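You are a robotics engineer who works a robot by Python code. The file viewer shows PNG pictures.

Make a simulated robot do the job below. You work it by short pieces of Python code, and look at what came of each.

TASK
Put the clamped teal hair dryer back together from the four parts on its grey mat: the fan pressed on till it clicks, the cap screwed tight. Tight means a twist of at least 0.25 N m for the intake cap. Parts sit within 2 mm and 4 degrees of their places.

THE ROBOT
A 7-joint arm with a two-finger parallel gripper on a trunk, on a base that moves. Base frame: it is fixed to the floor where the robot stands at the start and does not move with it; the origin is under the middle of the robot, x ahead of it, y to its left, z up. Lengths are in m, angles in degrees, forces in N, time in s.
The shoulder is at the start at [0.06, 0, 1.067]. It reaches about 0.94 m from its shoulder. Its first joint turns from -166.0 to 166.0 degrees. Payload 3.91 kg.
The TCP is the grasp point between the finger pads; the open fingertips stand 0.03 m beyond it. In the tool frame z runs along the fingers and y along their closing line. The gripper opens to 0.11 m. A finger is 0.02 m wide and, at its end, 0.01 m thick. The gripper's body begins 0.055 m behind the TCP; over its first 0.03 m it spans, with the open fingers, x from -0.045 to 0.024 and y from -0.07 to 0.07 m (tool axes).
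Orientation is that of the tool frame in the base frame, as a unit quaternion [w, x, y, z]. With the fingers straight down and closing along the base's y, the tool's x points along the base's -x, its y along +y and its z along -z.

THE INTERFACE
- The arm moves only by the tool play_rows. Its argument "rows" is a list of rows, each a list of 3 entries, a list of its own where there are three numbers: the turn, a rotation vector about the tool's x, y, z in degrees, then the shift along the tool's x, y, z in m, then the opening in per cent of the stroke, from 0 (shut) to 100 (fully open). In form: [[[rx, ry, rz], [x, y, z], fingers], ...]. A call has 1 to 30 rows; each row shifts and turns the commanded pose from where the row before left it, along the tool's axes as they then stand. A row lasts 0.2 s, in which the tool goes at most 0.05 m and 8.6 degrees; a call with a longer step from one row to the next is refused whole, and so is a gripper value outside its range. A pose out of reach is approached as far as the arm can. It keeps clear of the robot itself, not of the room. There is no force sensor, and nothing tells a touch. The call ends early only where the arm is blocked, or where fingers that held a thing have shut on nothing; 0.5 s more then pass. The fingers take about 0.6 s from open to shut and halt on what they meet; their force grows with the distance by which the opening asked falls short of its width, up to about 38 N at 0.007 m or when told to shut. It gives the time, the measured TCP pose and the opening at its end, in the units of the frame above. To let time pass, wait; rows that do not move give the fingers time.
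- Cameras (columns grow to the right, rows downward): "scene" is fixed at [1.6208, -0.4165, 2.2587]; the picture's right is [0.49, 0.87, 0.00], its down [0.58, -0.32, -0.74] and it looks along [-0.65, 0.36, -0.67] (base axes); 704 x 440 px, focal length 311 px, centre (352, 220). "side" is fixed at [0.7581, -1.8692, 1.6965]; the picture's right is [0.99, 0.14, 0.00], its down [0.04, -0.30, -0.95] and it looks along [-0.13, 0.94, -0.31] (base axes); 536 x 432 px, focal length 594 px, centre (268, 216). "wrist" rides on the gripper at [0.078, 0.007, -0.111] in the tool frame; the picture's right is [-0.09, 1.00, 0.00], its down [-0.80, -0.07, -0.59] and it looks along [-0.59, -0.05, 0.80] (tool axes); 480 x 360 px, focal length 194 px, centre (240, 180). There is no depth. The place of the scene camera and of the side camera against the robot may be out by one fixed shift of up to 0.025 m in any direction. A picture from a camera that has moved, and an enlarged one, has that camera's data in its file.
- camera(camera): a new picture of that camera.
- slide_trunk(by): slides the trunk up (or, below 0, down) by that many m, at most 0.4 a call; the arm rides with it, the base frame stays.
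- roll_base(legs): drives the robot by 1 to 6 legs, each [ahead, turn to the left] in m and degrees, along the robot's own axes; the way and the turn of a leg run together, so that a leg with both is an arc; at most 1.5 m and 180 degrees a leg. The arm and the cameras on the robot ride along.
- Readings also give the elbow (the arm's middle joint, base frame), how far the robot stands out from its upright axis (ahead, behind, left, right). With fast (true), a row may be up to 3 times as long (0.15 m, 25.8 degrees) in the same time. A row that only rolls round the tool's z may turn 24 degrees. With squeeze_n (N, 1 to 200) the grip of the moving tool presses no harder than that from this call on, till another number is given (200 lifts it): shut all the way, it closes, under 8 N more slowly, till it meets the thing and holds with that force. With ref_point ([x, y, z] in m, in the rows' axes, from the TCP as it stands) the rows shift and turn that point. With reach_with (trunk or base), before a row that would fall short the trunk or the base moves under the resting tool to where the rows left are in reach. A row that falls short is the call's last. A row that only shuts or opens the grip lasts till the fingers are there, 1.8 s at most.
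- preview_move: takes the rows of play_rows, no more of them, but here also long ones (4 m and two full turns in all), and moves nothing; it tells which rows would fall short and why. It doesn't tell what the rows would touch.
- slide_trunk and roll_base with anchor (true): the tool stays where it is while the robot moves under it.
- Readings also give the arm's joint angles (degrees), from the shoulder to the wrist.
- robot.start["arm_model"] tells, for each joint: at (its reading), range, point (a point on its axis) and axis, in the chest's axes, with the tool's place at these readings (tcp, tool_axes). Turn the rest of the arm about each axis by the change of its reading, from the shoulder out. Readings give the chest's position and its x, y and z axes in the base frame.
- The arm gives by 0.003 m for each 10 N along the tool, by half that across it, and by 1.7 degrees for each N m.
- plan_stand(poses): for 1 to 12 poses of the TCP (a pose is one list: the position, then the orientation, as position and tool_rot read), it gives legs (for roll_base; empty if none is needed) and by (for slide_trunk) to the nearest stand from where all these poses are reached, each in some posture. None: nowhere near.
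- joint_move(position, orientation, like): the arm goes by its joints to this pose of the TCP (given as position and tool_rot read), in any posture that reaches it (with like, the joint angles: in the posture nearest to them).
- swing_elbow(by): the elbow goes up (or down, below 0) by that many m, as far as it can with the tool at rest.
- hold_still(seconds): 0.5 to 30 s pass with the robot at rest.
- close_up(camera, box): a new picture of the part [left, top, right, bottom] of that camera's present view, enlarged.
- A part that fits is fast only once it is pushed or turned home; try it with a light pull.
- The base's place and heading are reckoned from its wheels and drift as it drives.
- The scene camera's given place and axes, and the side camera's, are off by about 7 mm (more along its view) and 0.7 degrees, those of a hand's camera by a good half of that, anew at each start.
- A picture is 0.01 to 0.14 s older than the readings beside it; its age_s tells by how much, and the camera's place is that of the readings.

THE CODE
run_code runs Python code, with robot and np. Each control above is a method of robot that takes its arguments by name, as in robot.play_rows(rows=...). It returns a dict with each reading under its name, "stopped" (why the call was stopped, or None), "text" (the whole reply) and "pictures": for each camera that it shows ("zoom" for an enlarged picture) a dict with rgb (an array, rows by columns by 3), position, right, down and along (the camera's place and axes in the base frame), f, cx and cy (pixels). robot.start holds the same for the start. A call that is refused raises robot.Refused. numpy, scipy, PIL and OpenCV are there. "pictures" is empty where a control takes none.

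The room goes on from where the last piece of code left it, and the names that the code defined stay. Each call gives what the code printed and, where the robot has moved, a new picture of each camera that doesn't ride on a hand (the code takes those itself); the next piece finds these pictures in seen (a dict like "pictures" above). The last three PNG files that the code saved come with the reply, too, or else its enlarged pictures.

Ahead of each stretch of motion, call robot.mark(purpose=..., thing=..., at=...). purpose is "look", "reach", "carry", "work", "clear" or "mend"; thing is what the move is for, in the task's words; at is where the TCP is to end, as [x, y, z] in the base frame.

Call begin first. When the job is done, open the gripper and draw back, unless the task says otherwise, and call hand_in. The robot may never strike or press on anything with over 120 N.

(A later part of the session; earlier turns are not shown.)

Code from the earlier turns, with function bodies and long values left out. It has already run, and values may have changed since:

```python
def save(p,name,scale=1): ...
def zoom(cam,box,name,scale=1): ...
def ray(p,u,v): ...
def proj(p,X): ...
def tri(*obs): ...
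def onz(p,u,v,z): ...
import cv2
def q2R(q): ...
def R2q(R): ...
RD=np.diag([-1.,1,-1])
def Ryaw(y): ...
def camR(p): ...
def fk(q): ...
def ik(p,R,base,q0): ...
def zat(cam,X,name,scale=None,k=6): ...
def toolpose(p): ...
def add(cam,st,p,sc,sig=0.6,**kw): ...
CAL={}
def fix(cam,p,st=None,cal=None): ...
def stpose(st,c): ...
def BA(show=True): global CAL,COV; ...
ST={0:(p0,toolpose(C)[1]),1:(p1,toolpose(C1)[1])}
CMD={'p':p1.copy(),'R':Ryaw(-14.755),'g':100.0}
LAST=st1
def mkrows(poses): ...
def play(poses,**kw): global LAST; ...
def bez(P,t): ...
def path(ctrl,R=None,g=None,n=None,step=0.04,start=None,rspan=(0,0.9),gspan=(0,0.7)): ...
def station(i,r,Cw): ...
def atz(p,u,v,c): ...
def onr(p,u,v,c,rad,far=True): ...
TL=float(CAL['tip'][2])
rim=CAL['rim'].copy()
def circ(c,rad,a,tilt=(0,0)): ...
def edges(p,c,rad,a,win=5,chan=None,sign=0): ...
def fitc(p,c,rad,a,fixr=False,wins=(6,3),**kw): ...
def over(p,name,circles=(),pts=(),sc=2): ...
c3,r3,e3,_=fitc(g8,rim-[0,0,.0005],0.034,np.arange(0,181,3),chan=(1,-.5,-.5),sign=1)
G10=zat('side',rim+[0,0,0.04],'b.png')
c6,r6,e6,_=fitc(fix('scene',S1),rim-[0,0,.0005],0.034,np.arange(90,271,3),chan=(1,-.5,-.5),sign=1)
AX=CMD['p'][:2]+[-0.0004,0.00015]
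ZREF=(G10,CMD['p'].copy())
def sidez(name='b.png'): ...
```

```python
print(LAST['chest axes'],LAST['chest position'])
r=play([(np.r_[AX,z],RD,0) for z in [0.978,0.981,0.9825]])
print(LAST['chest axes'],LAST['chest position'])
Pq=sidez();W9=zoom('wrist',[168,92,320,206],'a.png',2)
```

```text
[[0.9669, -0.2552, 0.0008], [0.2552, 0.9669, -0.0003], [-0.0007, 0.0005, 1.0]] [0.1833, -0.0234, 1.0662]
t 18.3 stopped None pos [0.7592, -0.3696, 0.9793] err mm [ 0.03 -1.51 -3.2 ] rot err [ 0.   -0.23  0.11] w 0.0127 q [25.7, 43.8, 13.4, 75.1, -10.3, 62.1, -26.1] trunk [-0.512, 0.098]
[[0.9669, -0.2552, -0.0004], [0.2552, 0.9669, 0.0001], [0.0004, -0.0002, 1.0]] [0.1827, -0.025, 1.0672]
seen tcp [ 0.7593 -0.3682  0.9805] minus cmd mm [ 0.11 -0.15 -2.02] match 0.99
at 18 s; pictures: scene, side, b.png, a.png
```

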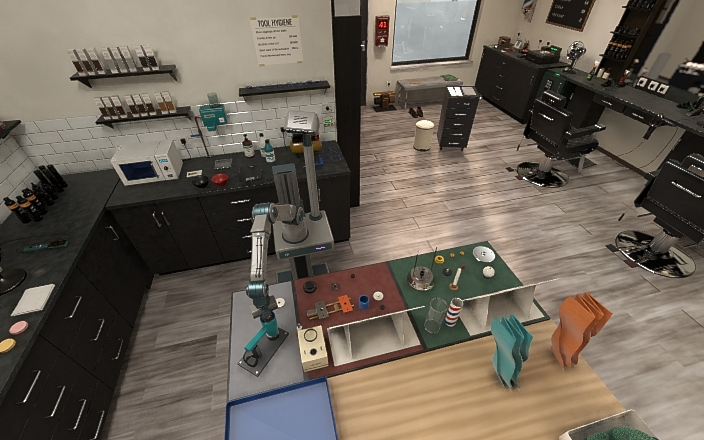

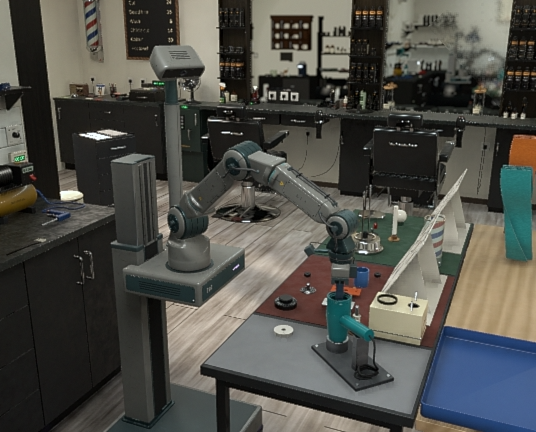

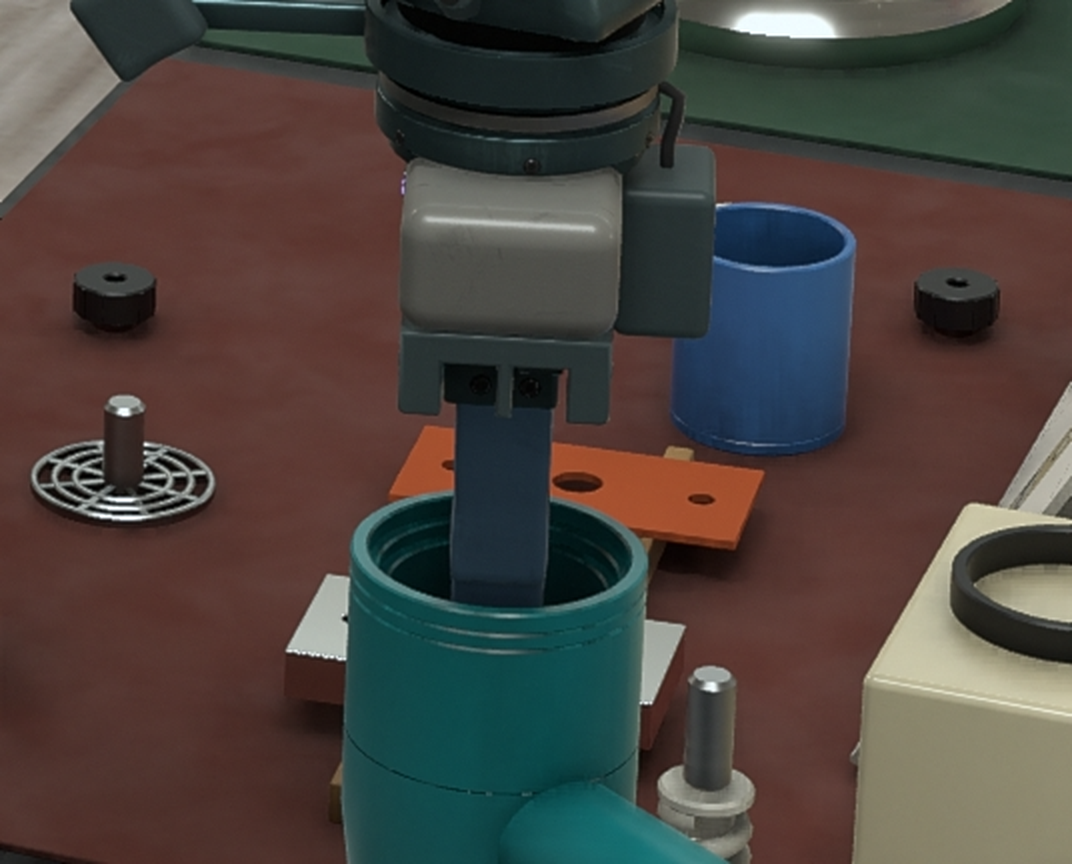

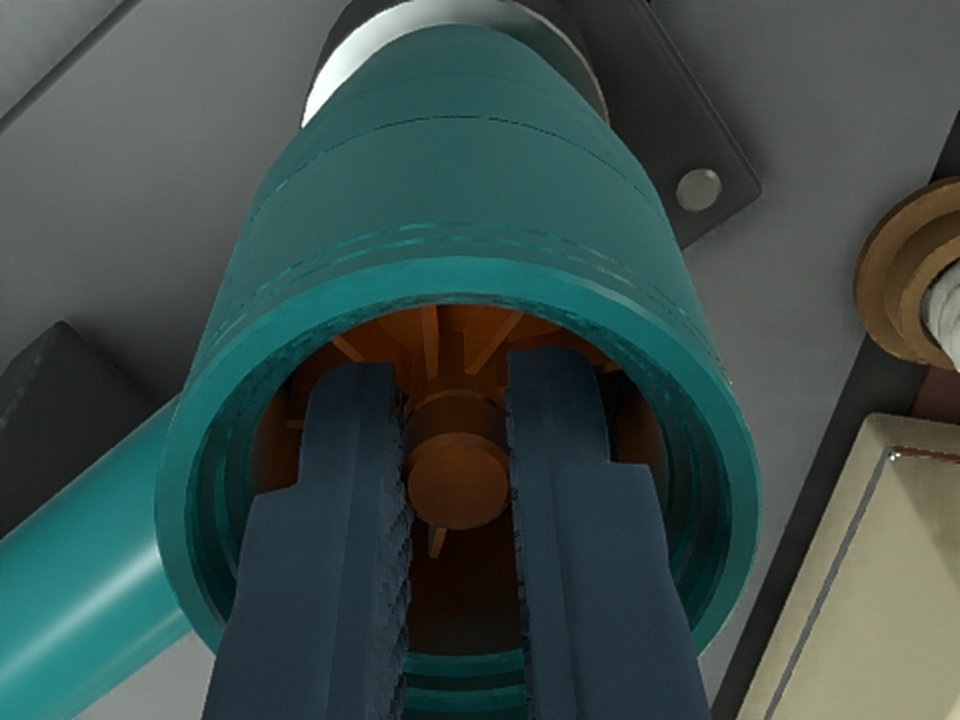

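```python
def hop(goal,up,down,h1,h2,vmax=0.042,v0=0.008,v1=0.004,acc=0.009):
    a=CMD['p'];goal=np.array(goal,float);z=np.array([0,0,1.])
    a1=a+z*up;b1=goal+z*down
    Q=np.array([a+(a1-a)*t for t in np.linspace(0,1,30)[:-1]]+[bez([a1,np.r_[a[:2],h1],np.r_[goal[:2],h2],b1],t) for t in np.linspace(0,1,400)]+[b1+(goal-b1)*t for t in np.linspace(0,1,30)[1:]])
    L=np.r_[0,np.cumsum(np.linalg.norm(np.diff(Q,axis=0),axis=1))]
    for n in range(3,60):
        k=np.arange(n);v=np.minimum(vmax,np.minimum(v0+acc*k,v1+acc*0.7*(n-1-k)))
        if v.sum()>=L[-1]: break
    s=np.cumsum(v)/v.sum()*L[-1]
    return [np.array([np.interp(x,L,Q[:,j]) for j in range(3)]) for x in s]
robot.mark(purpose='clear',thing='fan',at=[*map(float,AX),0.9825])
r=play([(CMD['p'],RD,18)])
pg=CAL['peg'];tgt=np.array([pg[0]-0.0001,pg[1]+0.0001,pg[2]-0.015+TL])
P=hop(tgt,0.03,0.035,1.09,1.04)
ps=[(p,RD,18 if i<4 else min(27,18+3*(i-3))) for i,p in enumerate(P)]
print(np.array(P)[:6],len(ps),robot.preview_move(rows=mkrows(ps))['text'])
robot.mark(purpose='reach',thing='grille',at=tgt.tolist())
r=play(ps)
C6=robot.camera(camera='wrist')['pictures']['wrist'];station(6,r,C6)
W10=zoom('wrist',[180,105,308,201],'a.png',2)
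G12=zat('side',pg+[0,0,0.02],'b.png');S3=zoom('scene',[252,307,286,329],'c.png',1.6)
```

```text
t 19.1 stopped None pos [0.759, -0.3693, 0.9834] err mm [-0.17 -1.21  0.9 ] rot err [ 0.11 -0.23 -0.34] w 0.0198 q [25.6, 43.7, 13.3, 74.8, -10.2, 62.5, -25.7] trunk [-0.512, 0.098]
[[ 0.7592 -0.3681  0.9902]
 [ 0.7592 -0.3681  1.0067]
 [ 0.7569 -0.3602  1.0293]
 [ 0.7484 -0.3308  1.043 ]
 [ 0.7372 -0.2921  1.048 ]
 [ 0.7259 -0.2532  1.0476]] 19 every row is in reach
t 23.2 stopped None pos [0.6458, 0.0266, 0.8451] err mm [ 1.05 -0.87  0.29] rot err [ 0.    0.11 -0.34] w 0.0299 q [-12.7, 34.9, 13.2, 124.0, -19.5, 22.9, 27.2] trunk [-0.512, 0.098]
at 23 s; pictures: scene, side, a.png, b.png, c.png
```

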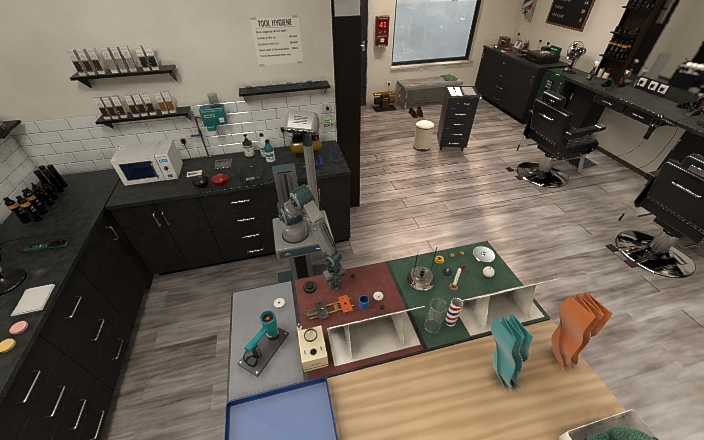

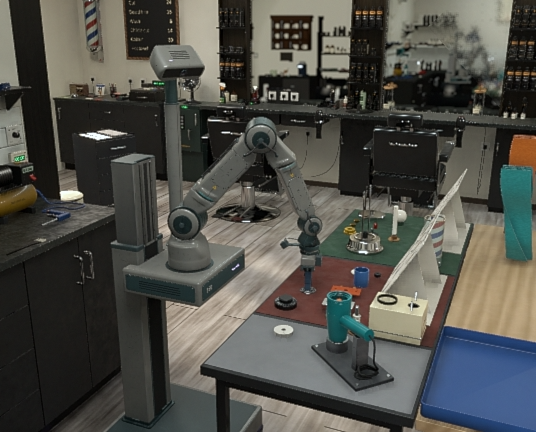

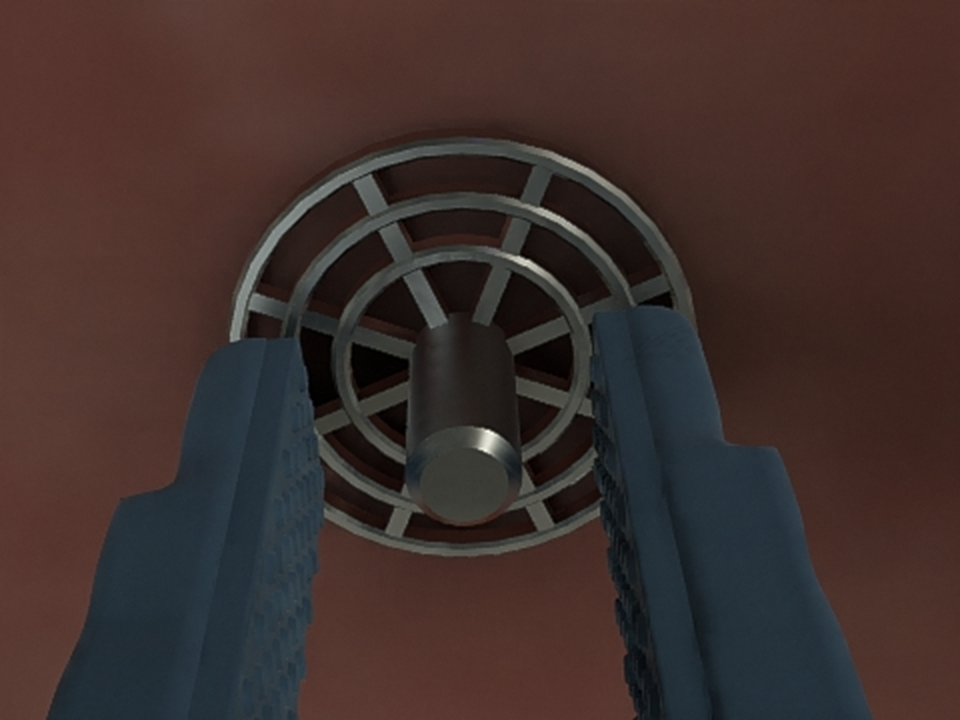

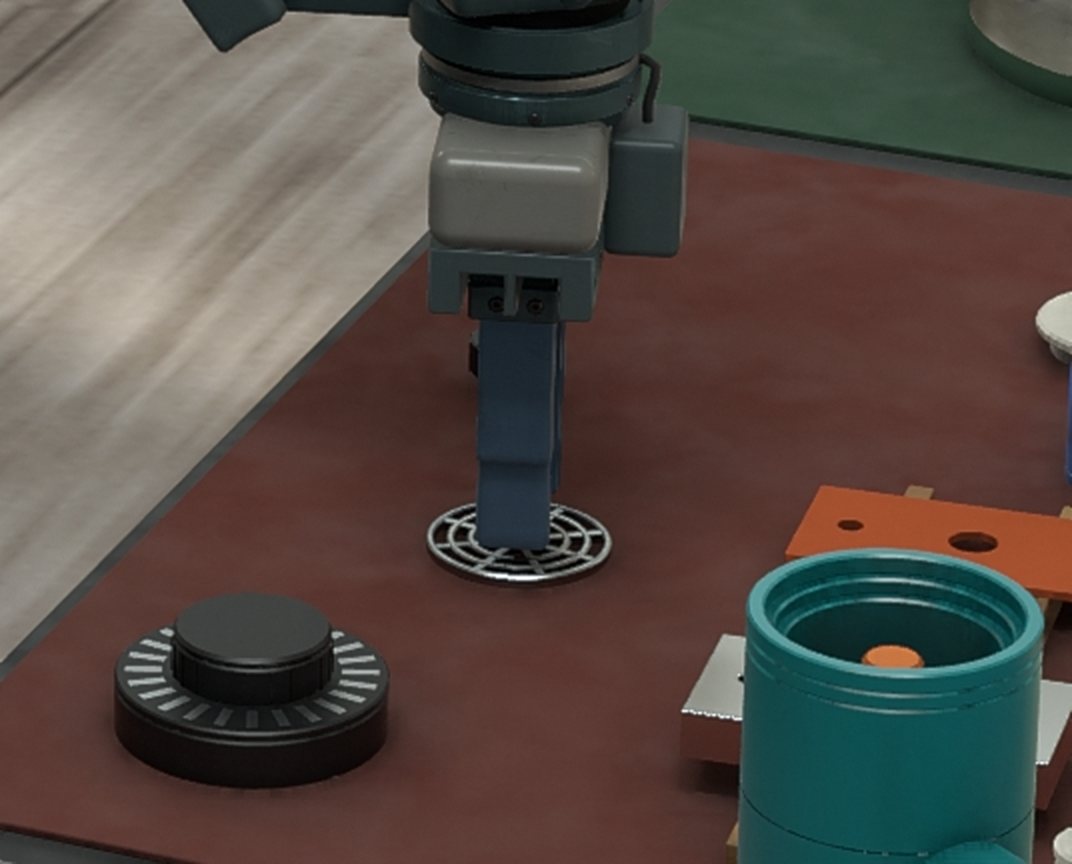

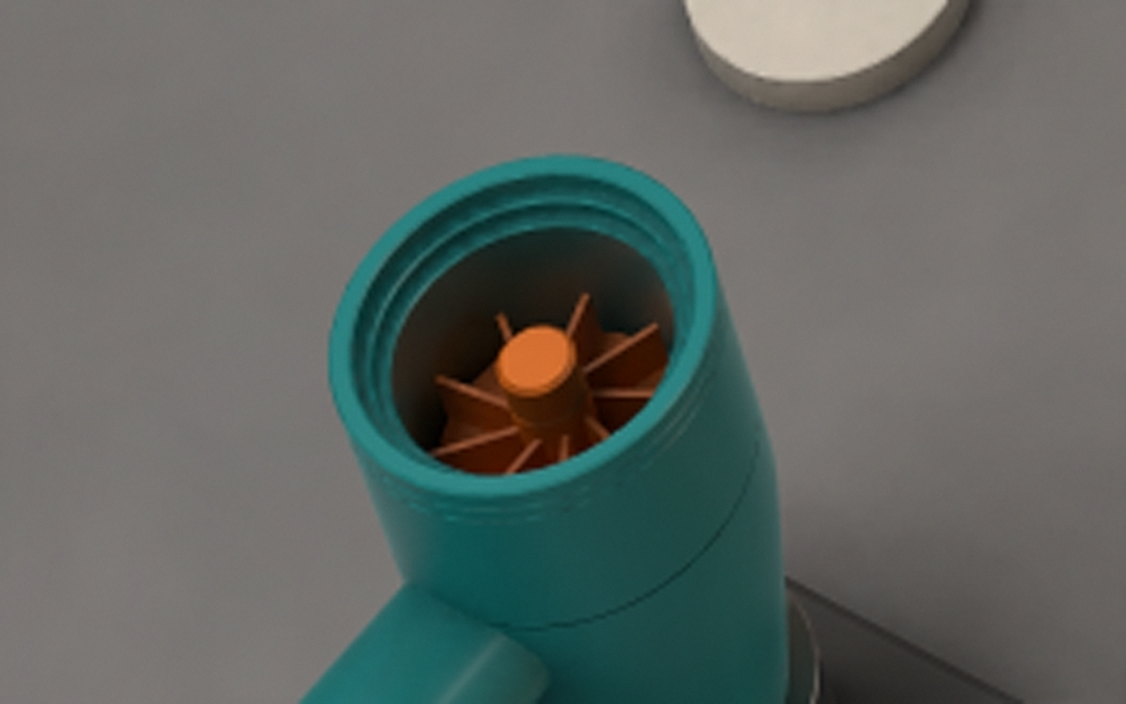

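```python
print('fan top',atz(fix('scene',S3),537/1.6,358/1.6,rim),atz(fix('side',G12),893/2,657/2,rim))
t,R=ST[6];w=fix('wrist',W10,6);d=onz(w,463.5/2,483/2,pg[2])-t;print('peg rel tcp',d)
tgt=CMD['p']+[0,d[1],0]
r=play([(tgt,RD,20),(tgt,RD,0)])
assert 0.008<r['width']<0.014
ZG=CMD['p'][2]-0.8031   # tcp above the grille's underside
tgt=np.r_[AX,rim[2]+ZG+0.006]
P=hop(tgt,0.03,0.012,1.08,1.12,v0=0.006)
ps=[(p,RD,0) for p in P];print(len(ps),np.array(P)[-8:])
robot.mark(purpose='carry',thing='grille',at=[*map(float,AX),float(rim[2]+ZG-0.009)])
r=play(ps)
C7=robot.camera(camera='wrist')['pictures']['wrist'];station(7,r,C7)
W11=zoom('wrist',[180,92,308,188],'a.png',2)
G13=zat('side',rim+[0,0,0.04],'b.png');G14=zat('scene',rim+[0,0,0.02],'c.png')
```

```text
fan top [ 0.      0.0004 -0.0108] [-0.0002 -0.     -0.0114]
peg rel tcp [ 0.0008  0.001  -0.0146]
t 23.9 stopped None pos [0.6457, 0.0275, 0.8447] err mm [ 0.95 -0.97 -0.11] rot err [ 0.    0.11 -0.34] w 0.0103 q [-12.9, 34.9, 13.2, 124.1, -19.5, 22.9, 27.3] trunk [-0.512, 0.098]
19 [[ 0.7232 -0.2433  1.0765]
 [ 0.7346 -0.283   1.0775]
 [ 0.7443 -0.3166  1.0742]
 [ 0.752  -0.3433  1.0666]
 [ 0.7573 -0.3615  1.0544]
 [ 0.7591 -0.368   1.0398]
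 [ 0.7592 -0.3681  1.0296]
 [ 0.7592 -0.3681  1.0256]]
t 28.4 stopped None pos [0.7604, -0.3679, 1.0252] err mm [ 1.23  0.19 -0.41] rot err [ 0.    0.11 -0.34] w 0.0103 q [25.6, 41.5, 13.7, 71.8, -9.7, 67.8, -26.1] trunk [-0.512, 0.098]
at 28 s; pictures: scene, side, a.png, b.png, c.png
```

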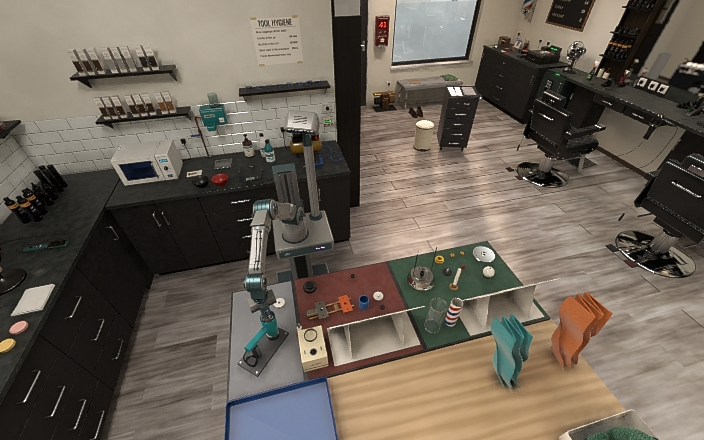

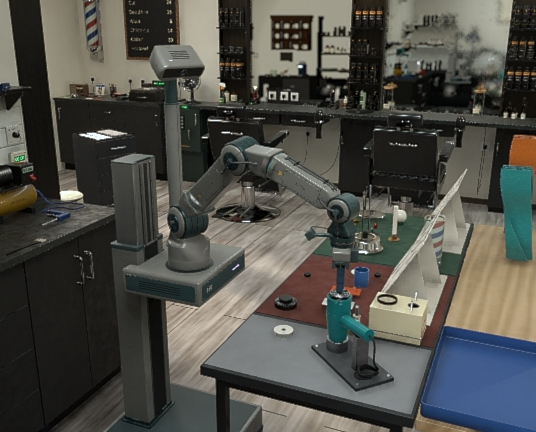

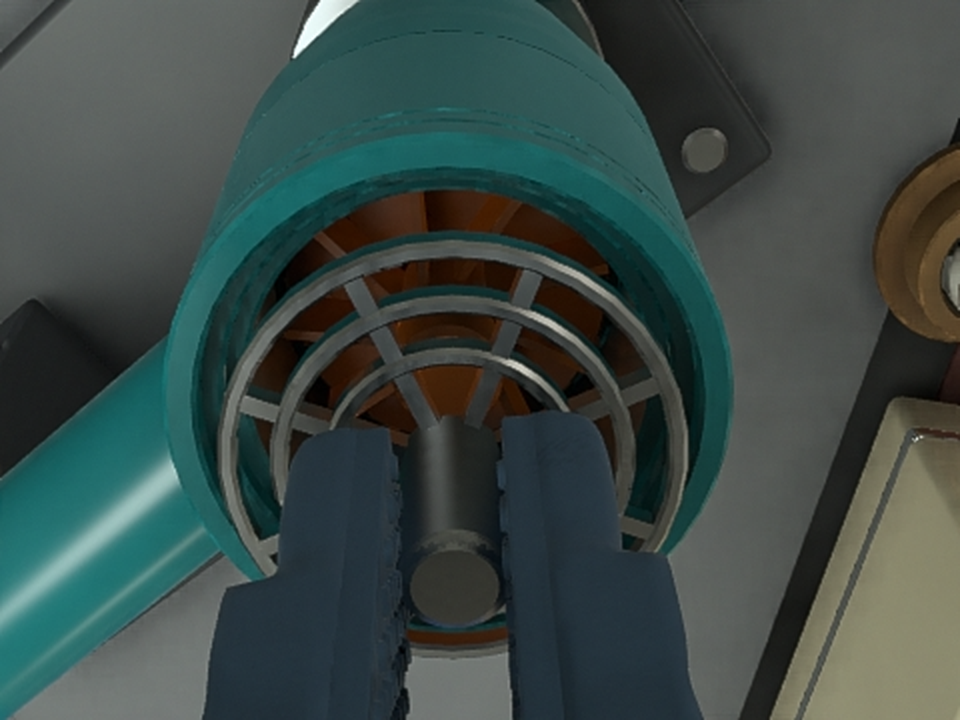

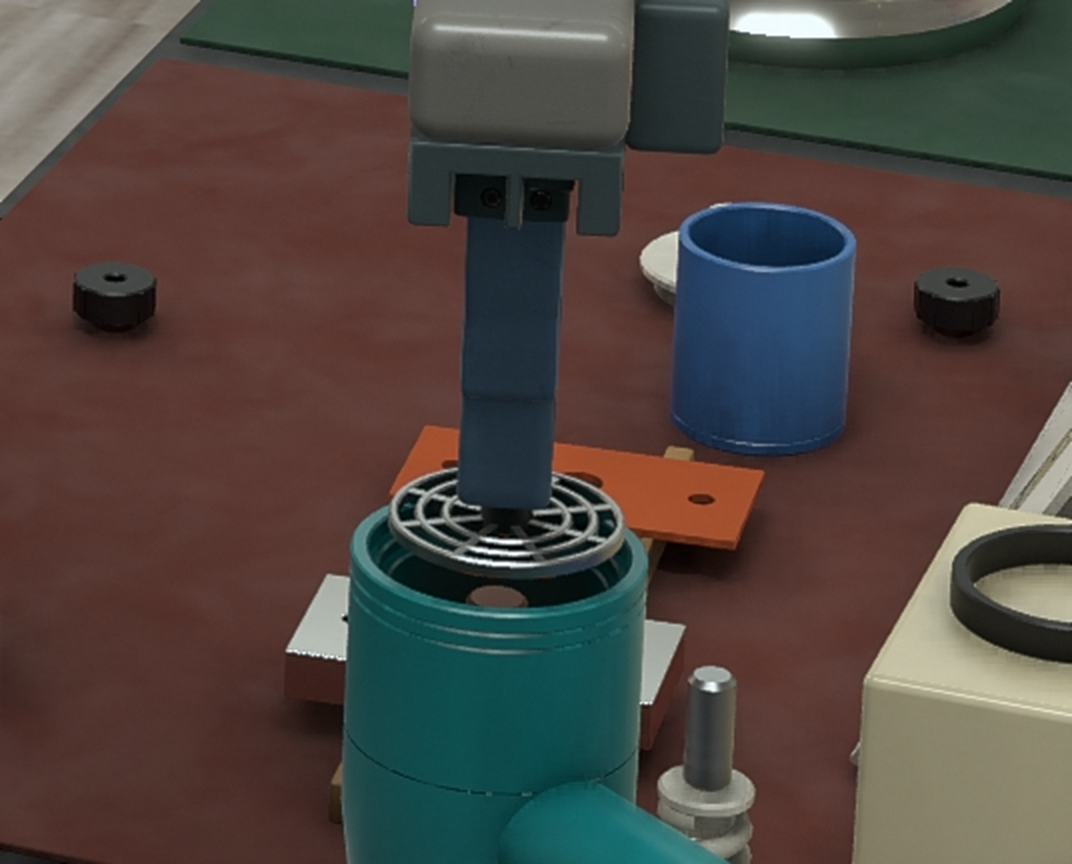

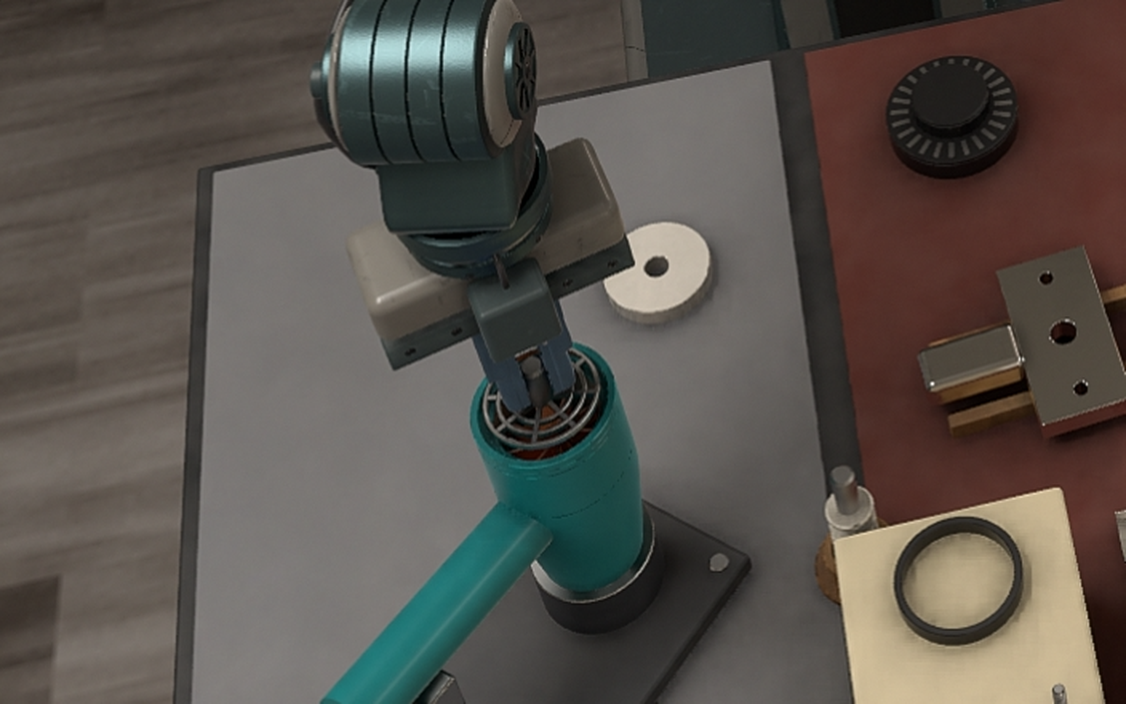

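```python
t,R=ST[7];w=fix('wrist',W11,7)
c,rr,e,E=fitc(w,np.r_[t[:2]-[.0005,0],rim[2]-.0005],0.034,np.r_[np.arange(70,126,2),np.arange(230,286,2)],wins=(9,3),chan=(1,-.5,-.5),sign=1);print('rim',c-t,rr,e)
c2,r2,e2,E2=fitc(w,t+[0.0008,0,-ZG+.002],0.0268,np.arange(70,290,3),chan=(1,0,0),sign=-1,wins=(4,2));print('grille',c2-t,r2,e2)
print('pegtop',onz(w,455/2,587.5/2,t[2]-.0143)-t)
over(w,'a.png',[(c,rr),(c2,r2)])
g=fix('side',G13)
c4,r4,e4,_=fitc(g,onz(g,507/2,519/2,t[2]-ZG+.002),0.0268,np.r_[np.arange(120,420,3)],chan=(1,0,0),sign=-1,wins=(2,1.5));print('side',c4,r4,e4,'rim',c3,c4-c3)
over(g,'b.png',[(c3,r3),(c4,r4)])
g=fix('scene',G14)
c5,r5,e5,_=fitc(g,onz(g,541/1.6,397/1.6,t[2]-ZG+.002),0.0268,np.arange(-100,110,3),chan=(1,0,0),sign=-1,wins=(2,1.5));print('scene',c5,r5,e5,c5-c6)
over(g,'c.png',[(c5,r5),(c6,r6)],sc=1.6)
```

```text
rim [-0.0004 -0.0005 -0.0478] 0.034135098396569384 0.04657568390334377
grille [ 0.0016 -0.     -0.0397] 0.02720824882218794 0.04840624154988857
pegtop [ 0.0014  0.0001 -0.0143]
side [ 0.7589 -0.3652  0.9855] 0.026690406321529844 0.15986586181437024 rim [ 0.7576 -0.3683  0.9774] [0.0013 0.0031 0.0081]
scene [ 0.7577 -0.3689  0.9855] 0.02695975598858001 0.08384906621906711 [0.0009 0.0005 0.0081]
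at 28 s; pictures: a.png, b.png, c.png
```

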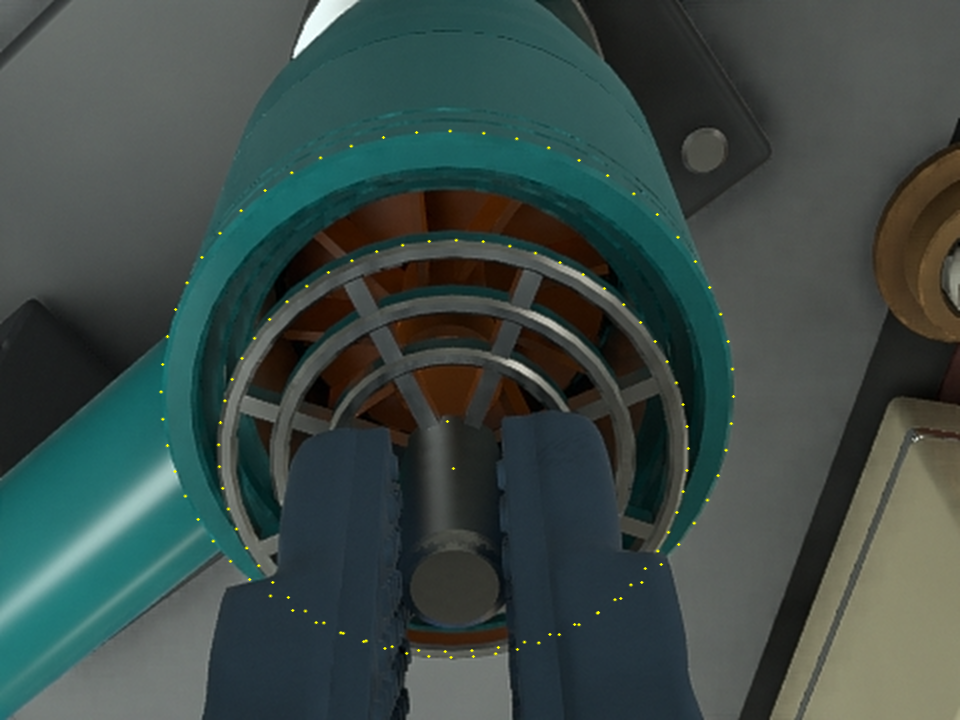

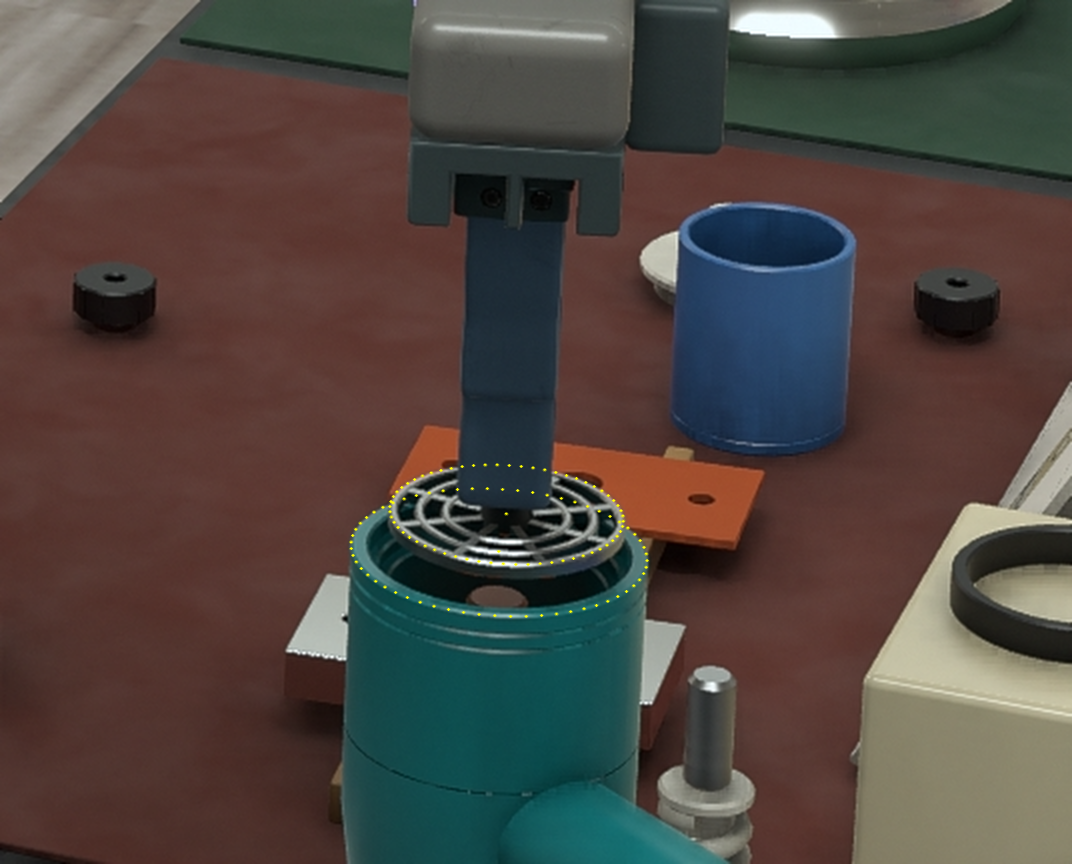

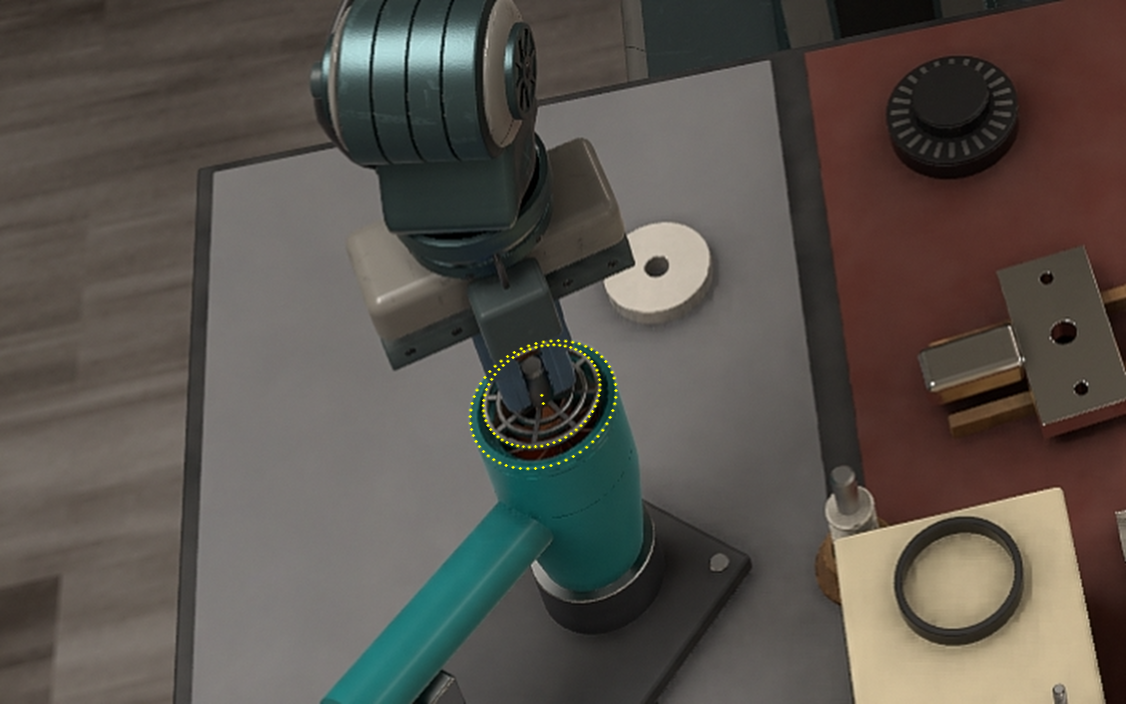

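```python
xy=CMD['p'][:2]+[-0.0014,-0.0005]
robot.mark(purpose='carry',thing='grille',at=[*map(float,xy),1.010])
r=play([(np.r_[xy,z],RD,0) for z in [1.0225,1.019,1.016,1.013,1.011,1.0095]])
print(LAST['chest axes'])
sidez();W12=zoom('wrist',[180,92,308,188],'a.png',2);S4=zoom('scene',[252,307,286,329],'c.png',1.6)
```

```text
t 29.7 stopped None pos [0.7578, -0.3685, 1.0103] err mm [0.03 0.09 0.8 ] rot err [ 0.11  0.   -0.34] w 0.0103 q [25.8, 42.0, 13.5, 73.4, -9.8, 65.7, -26.1] trunk [-0.512, 0.098]
[[0.9669, -0.2552, 0.0], [0.2552, 0.9669, -0.0001], [0.0001, 0.0001, 1.0]]
seen tcp [ 0.7579 -0.3682  1.011 ] minus cmd mm [0.1  0.35 1.46] match 0.99
at 30 s; pictures: scene, side, b.png, a.png, c.png
```

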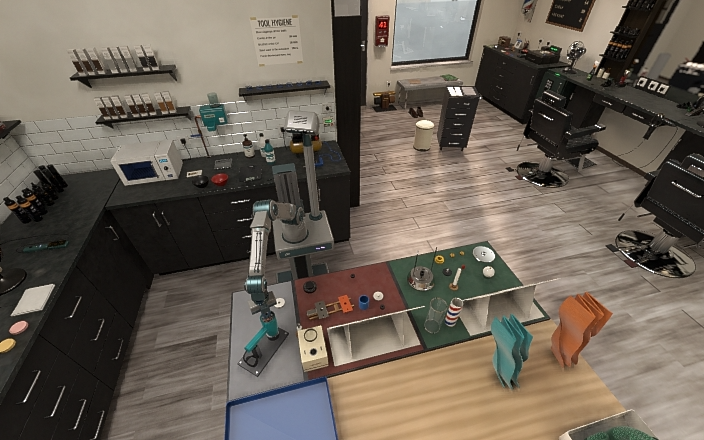

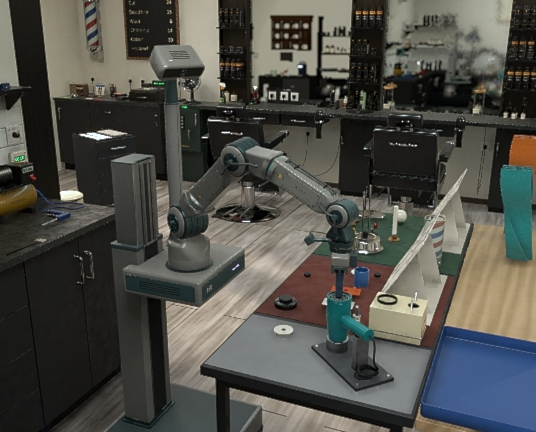

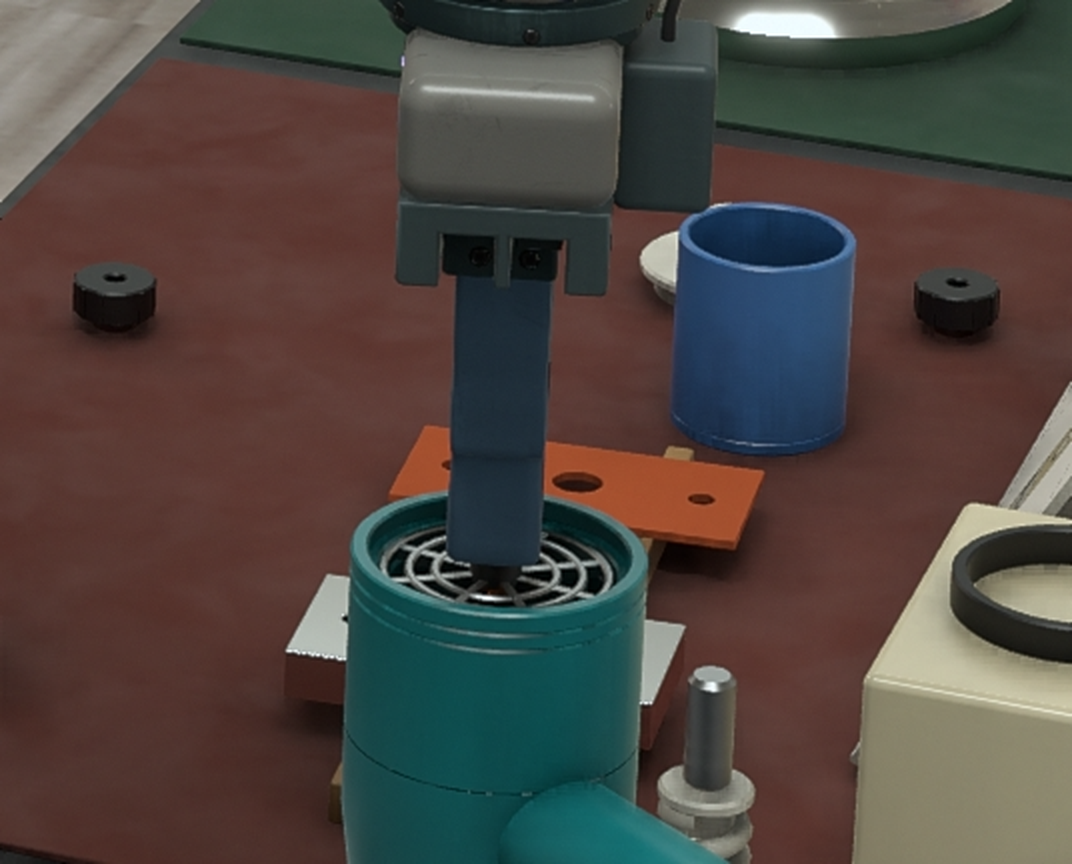

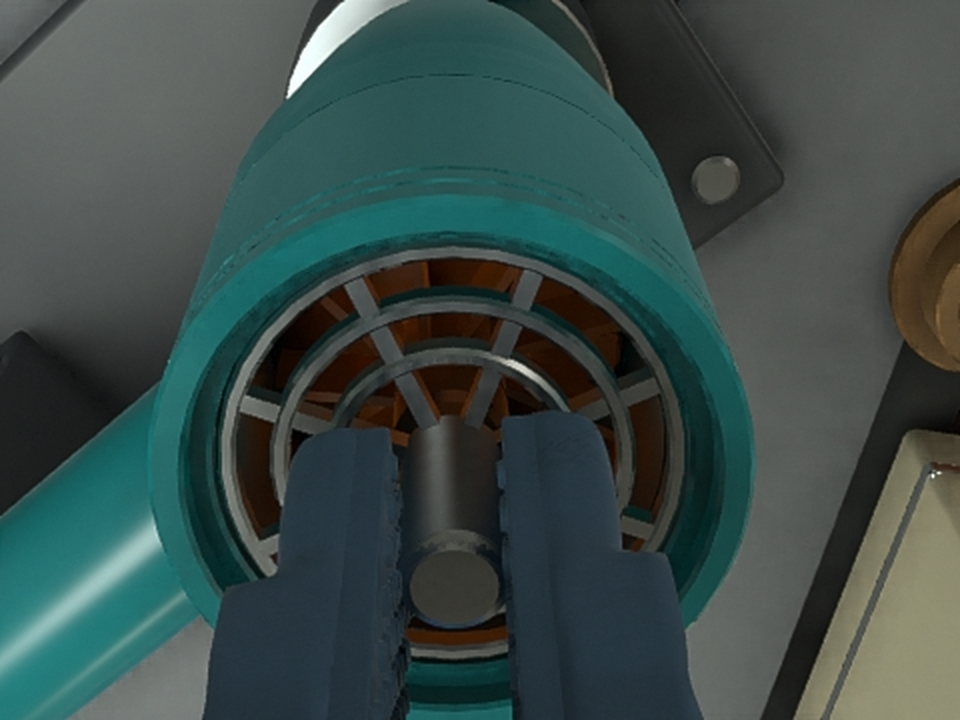

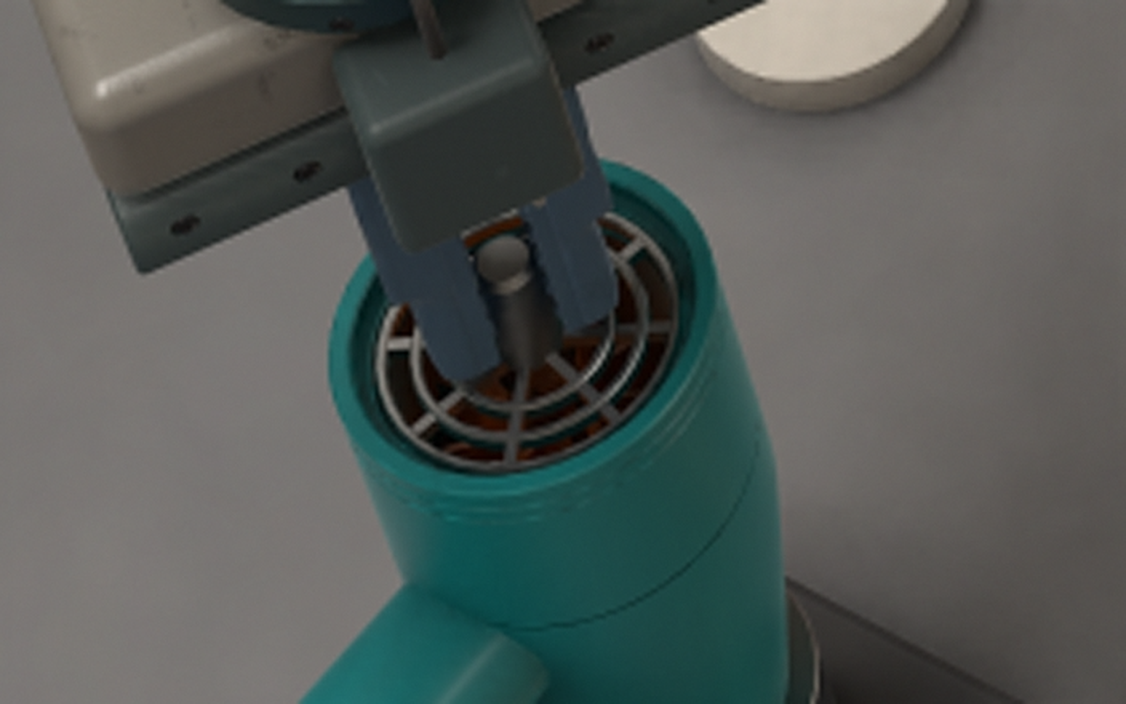

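```python
robot.mark(purpose='clear',thing='grille',at=CMD['p'].tolist())
r=play([(CMD['p'],RD,22)])
fl=CAL['filt']+[0.0009,0.0009,0];tgt=np.array([fl[0],fl[1],fl[2]+TL+0.004])
P=hop(tgt,0.02,0.02,1.08,1.04)
ps=[(p,RD,min(70,22+8*(i+1))) for i,p in enumerate(P)]
print(np.array(P)[:7],len(ps),robot.preview_move(rows=mkrows(ps))['text'])
robot.mark(purpose='reach',thing='filter',at=[float(fl[0]),float(fl[1]),0.838])
r=play(ps)
C8=robot.camera(camera='wrist')['pictures']['wrist'];station(8,r,C8)
W13=zoom('wrist',[165,95,325,215],'a.png',2)
G15=zat('side',fl+[0.03,0,0.03],'b.png');G16=zat('side',rim+[0,0,0.04],'c.png');S5=zoom('scene',[252,307,286,329],'d.png',1.6)
t,R=ST[8];w=fix('wrist',W13,8)
c2,r2,e2,E2=fitc(w,np.r_[t[:2],fl[2]],0.029,np.r_[np.arange(120,240,3),np.arange(-50,50,3)],chan=(1,1,1),sign=-1,wins=(9,3));print('filter',c2-t,r2,e2)
c2h,r2h,e2,E2=fitc(w,c2,0.007,np.arange(0,360,6),chan=(1,1,1),sign=1,wins=(5,2));print('hole',c2h-t,r2h,e2)
over(w,'a.png',[(c2,r2),(c2h,r2h)]);save(G15,'b.png',2);save(G16,'c.png',2)
```

```text
t 30.3 stopped None pos [0.7567, -0.3683, 1.0085] err mm [-1.07  0.29 -1.  ] rot err [ 0.23  0.11 -0.34] w 0.0243 q [25.8, 42.2, 13.5, 73.3, -9.8, 65.7, -26.1] trunk [-0.512, 0.098]
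[[ 0.7578 -0.3686  1.0169]
 [ 0.7576 -0.3685  1.0325]
 [ 0.7431 -0.3608  1.048 ]
 [ 0.7148 -0.3458  1.0481]
 [ 0.6825 -0.3287  1.0357]
 [ 0.6538 -0.3135  1.0149]
 [ 0.6298 -0.3008  0.9874]] 14 every row is in reach
t 33.5 stopped None pos [0.5949, -0.2837, 0.8479] err mm [-0.58 -1.12 -0.41] rot err [ 0.11 -0.11  0.11] w 0.0774 q [27.3, 35.7, 8.9, 120.1, -12.2, 24.8, -23.9] trunk [-0.512, 0.098]
filter [ 0.0007 -0.0002 -0.0329] 0.029218749920496487 0.038384170558040595
hole [ 0.0007 -0.0002 -0.0329] 0.006717828401399582 0.030007816944011
at 33 s; pictures: scene, side, a.png, b.png, c.png
```

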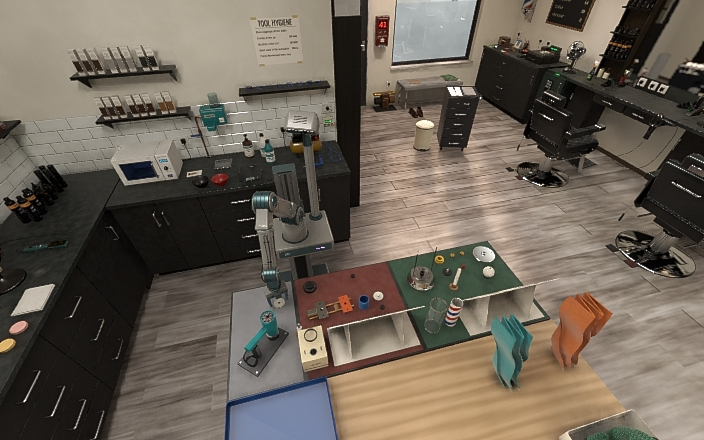

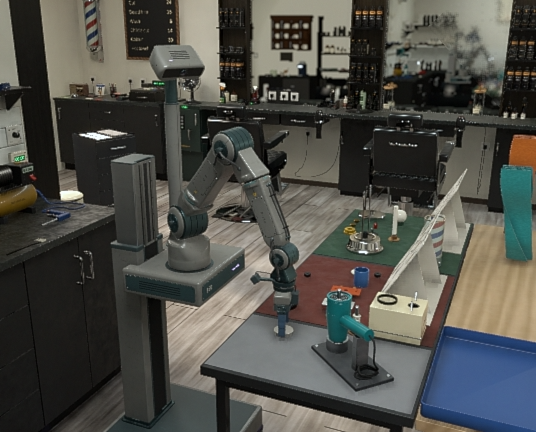

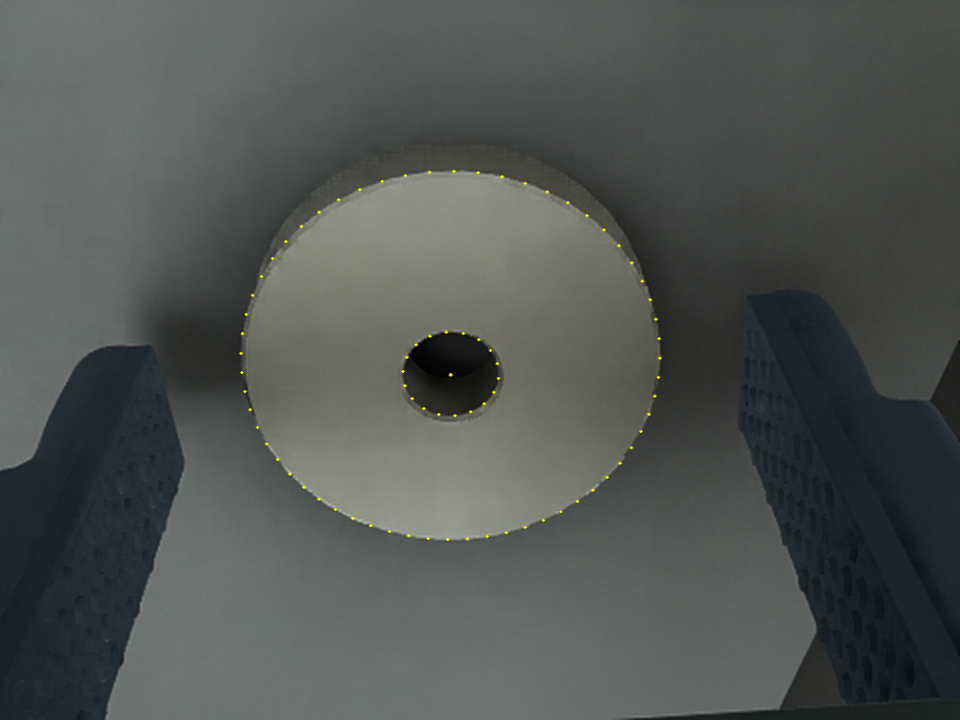

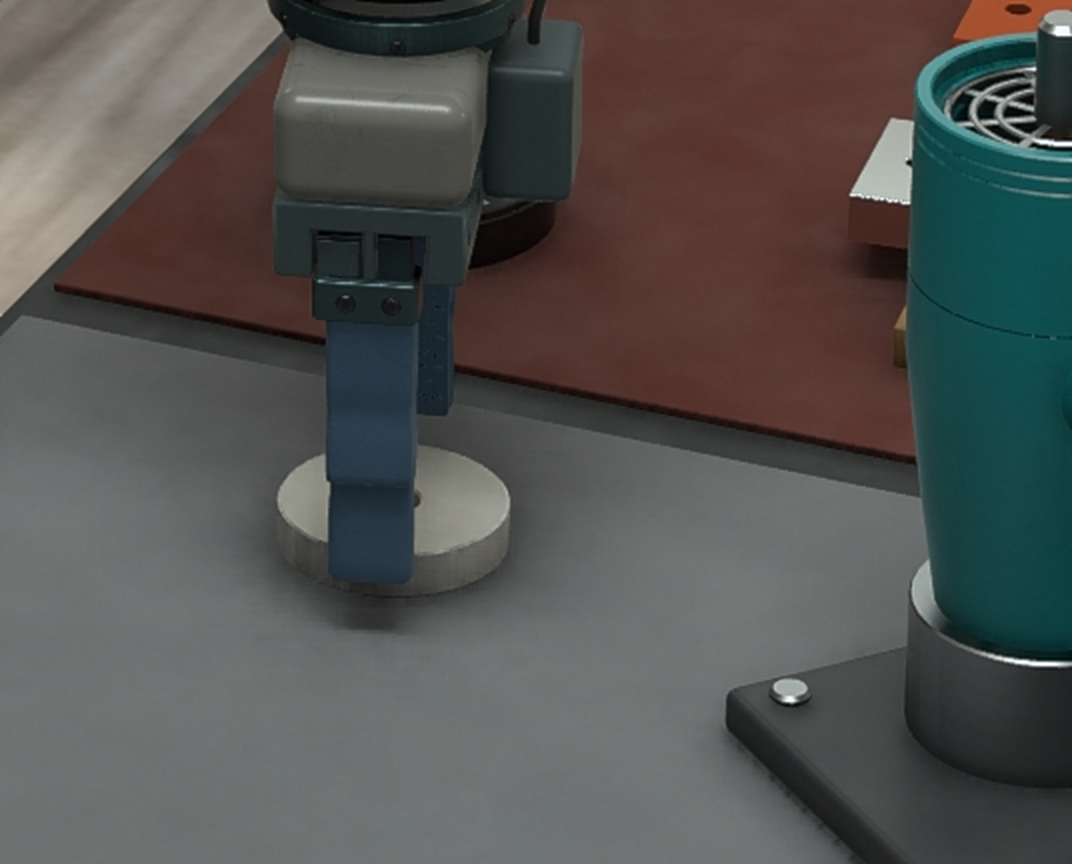

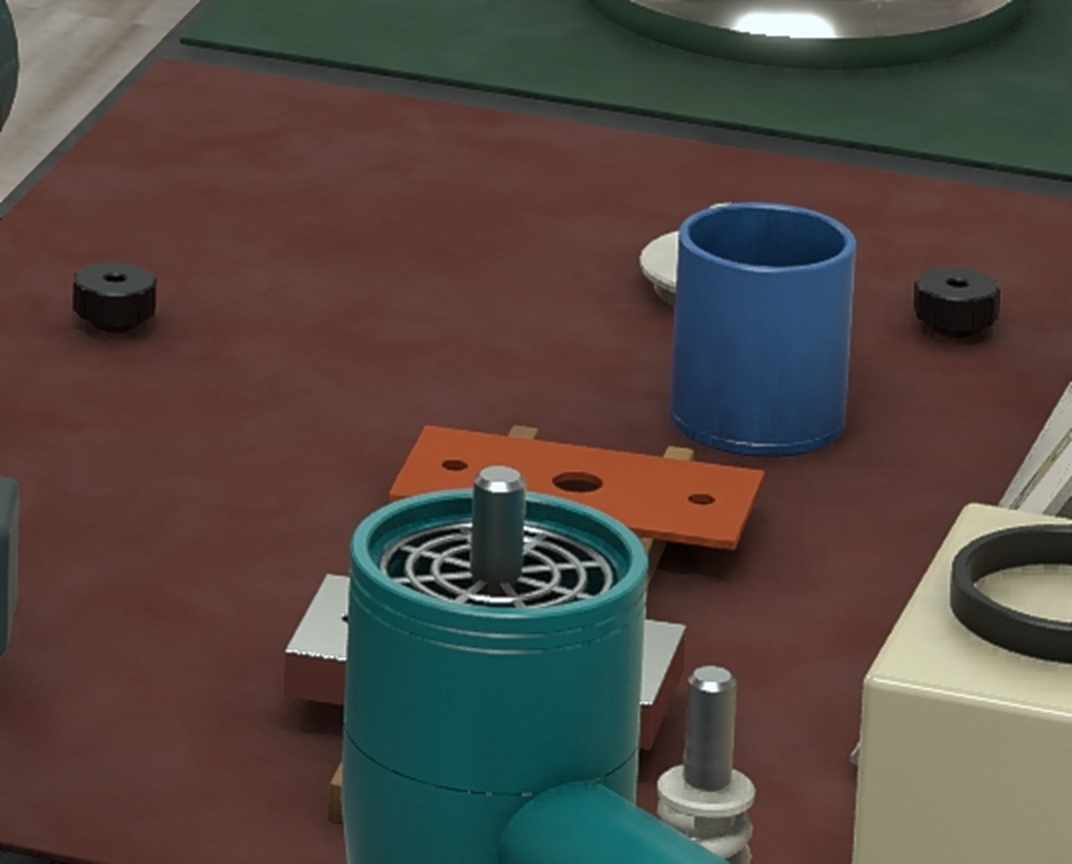

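```python
tgt=CMD['p']+[0.0004,-0.0002,-0.0100]
robot.mark(purpose='reach',thing='filter',at=tgt.tolist())
r=play([(tgt+[0,0,0.005],RD,66),(tgt+[0,0,0.001],RD,62),(tgt,RD,62),(tgt,RD,0)],squeeze_n=14)
assert 0.05<r['width']<0.061
W14=zoom('wrist',[165,95,325,215],'d.png',2)
ZF=CMD['p'][2]-0.8031
tgt=np.r_[AX+[-0.0002,-0.0003],rim[2]+0.0185+0.005+ZF]
P=hop(tgt,0.03,0.008,1.10,1.11,v0=0.006)
for p in P: print(round(np.linalg.norm(p[:2]-AX),3),round(p[2]-ZF-rim[2],3),end=' | ')
assert all(np.linalg.norm(p[:2]-AX)>0.11 or p[2]-ZF-rim[2]>0.02 for p in P)
robot.mark(purpose='carry',thing='filter',at=[*map(float,AX),float(rim[2]+ZF-0.005)])
r=play([(p,RD,0) for p in P])
C9=robot.camera(camera='wrist')['pictures']['wrist'];station(9,r,C9)
W15=zoom('wrist',[180,92,308,188],'a.png',2)
G17=zat('side',rim+[0,0,0.04],'b.png');G18=zat('scene',rim+[0,0,0.02],'c.png')
```

```text
t 35.7 stopped None pos [0.5962, -0.2824, 0.8379] err mm [ 0.32  0.38 -0.41] rot err [ 0.11 -0.11  0.11] w 0.0578 q [26.7, 37.1, 8.4, 119.9, -12.5, 23.8, -23.5] trunk [-0.512, 0.098]
0.184 -0.169 | 0.184 -0.155 | 0.184 -0.133 | 0.182 -0.102 | 0.175 -0.063 | 0.163 -0.025 | 0.144 0.009 | 0.117 0.038 | 0.084 0.059 | 0.052 0.066 | 0.025 0.063 | 0.007 0.051 | 0.001 0.037 | 0.0 0.027 | 0.0 0.023 | t 39.3 stopped None pos [0.7579, -0.3688, 1.0352] err mm [-1.07 -0.41 -1.41] rot err [ 0.11 -0.11  0.11] w 0.0578 q [25.7, 40.9, 13.8, 71.0, -9.6, 69.1, -26.6] trunk [-0.512, 0.098]
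at 39 s; pictures: scene, side, a.png, b.png, c.png
```

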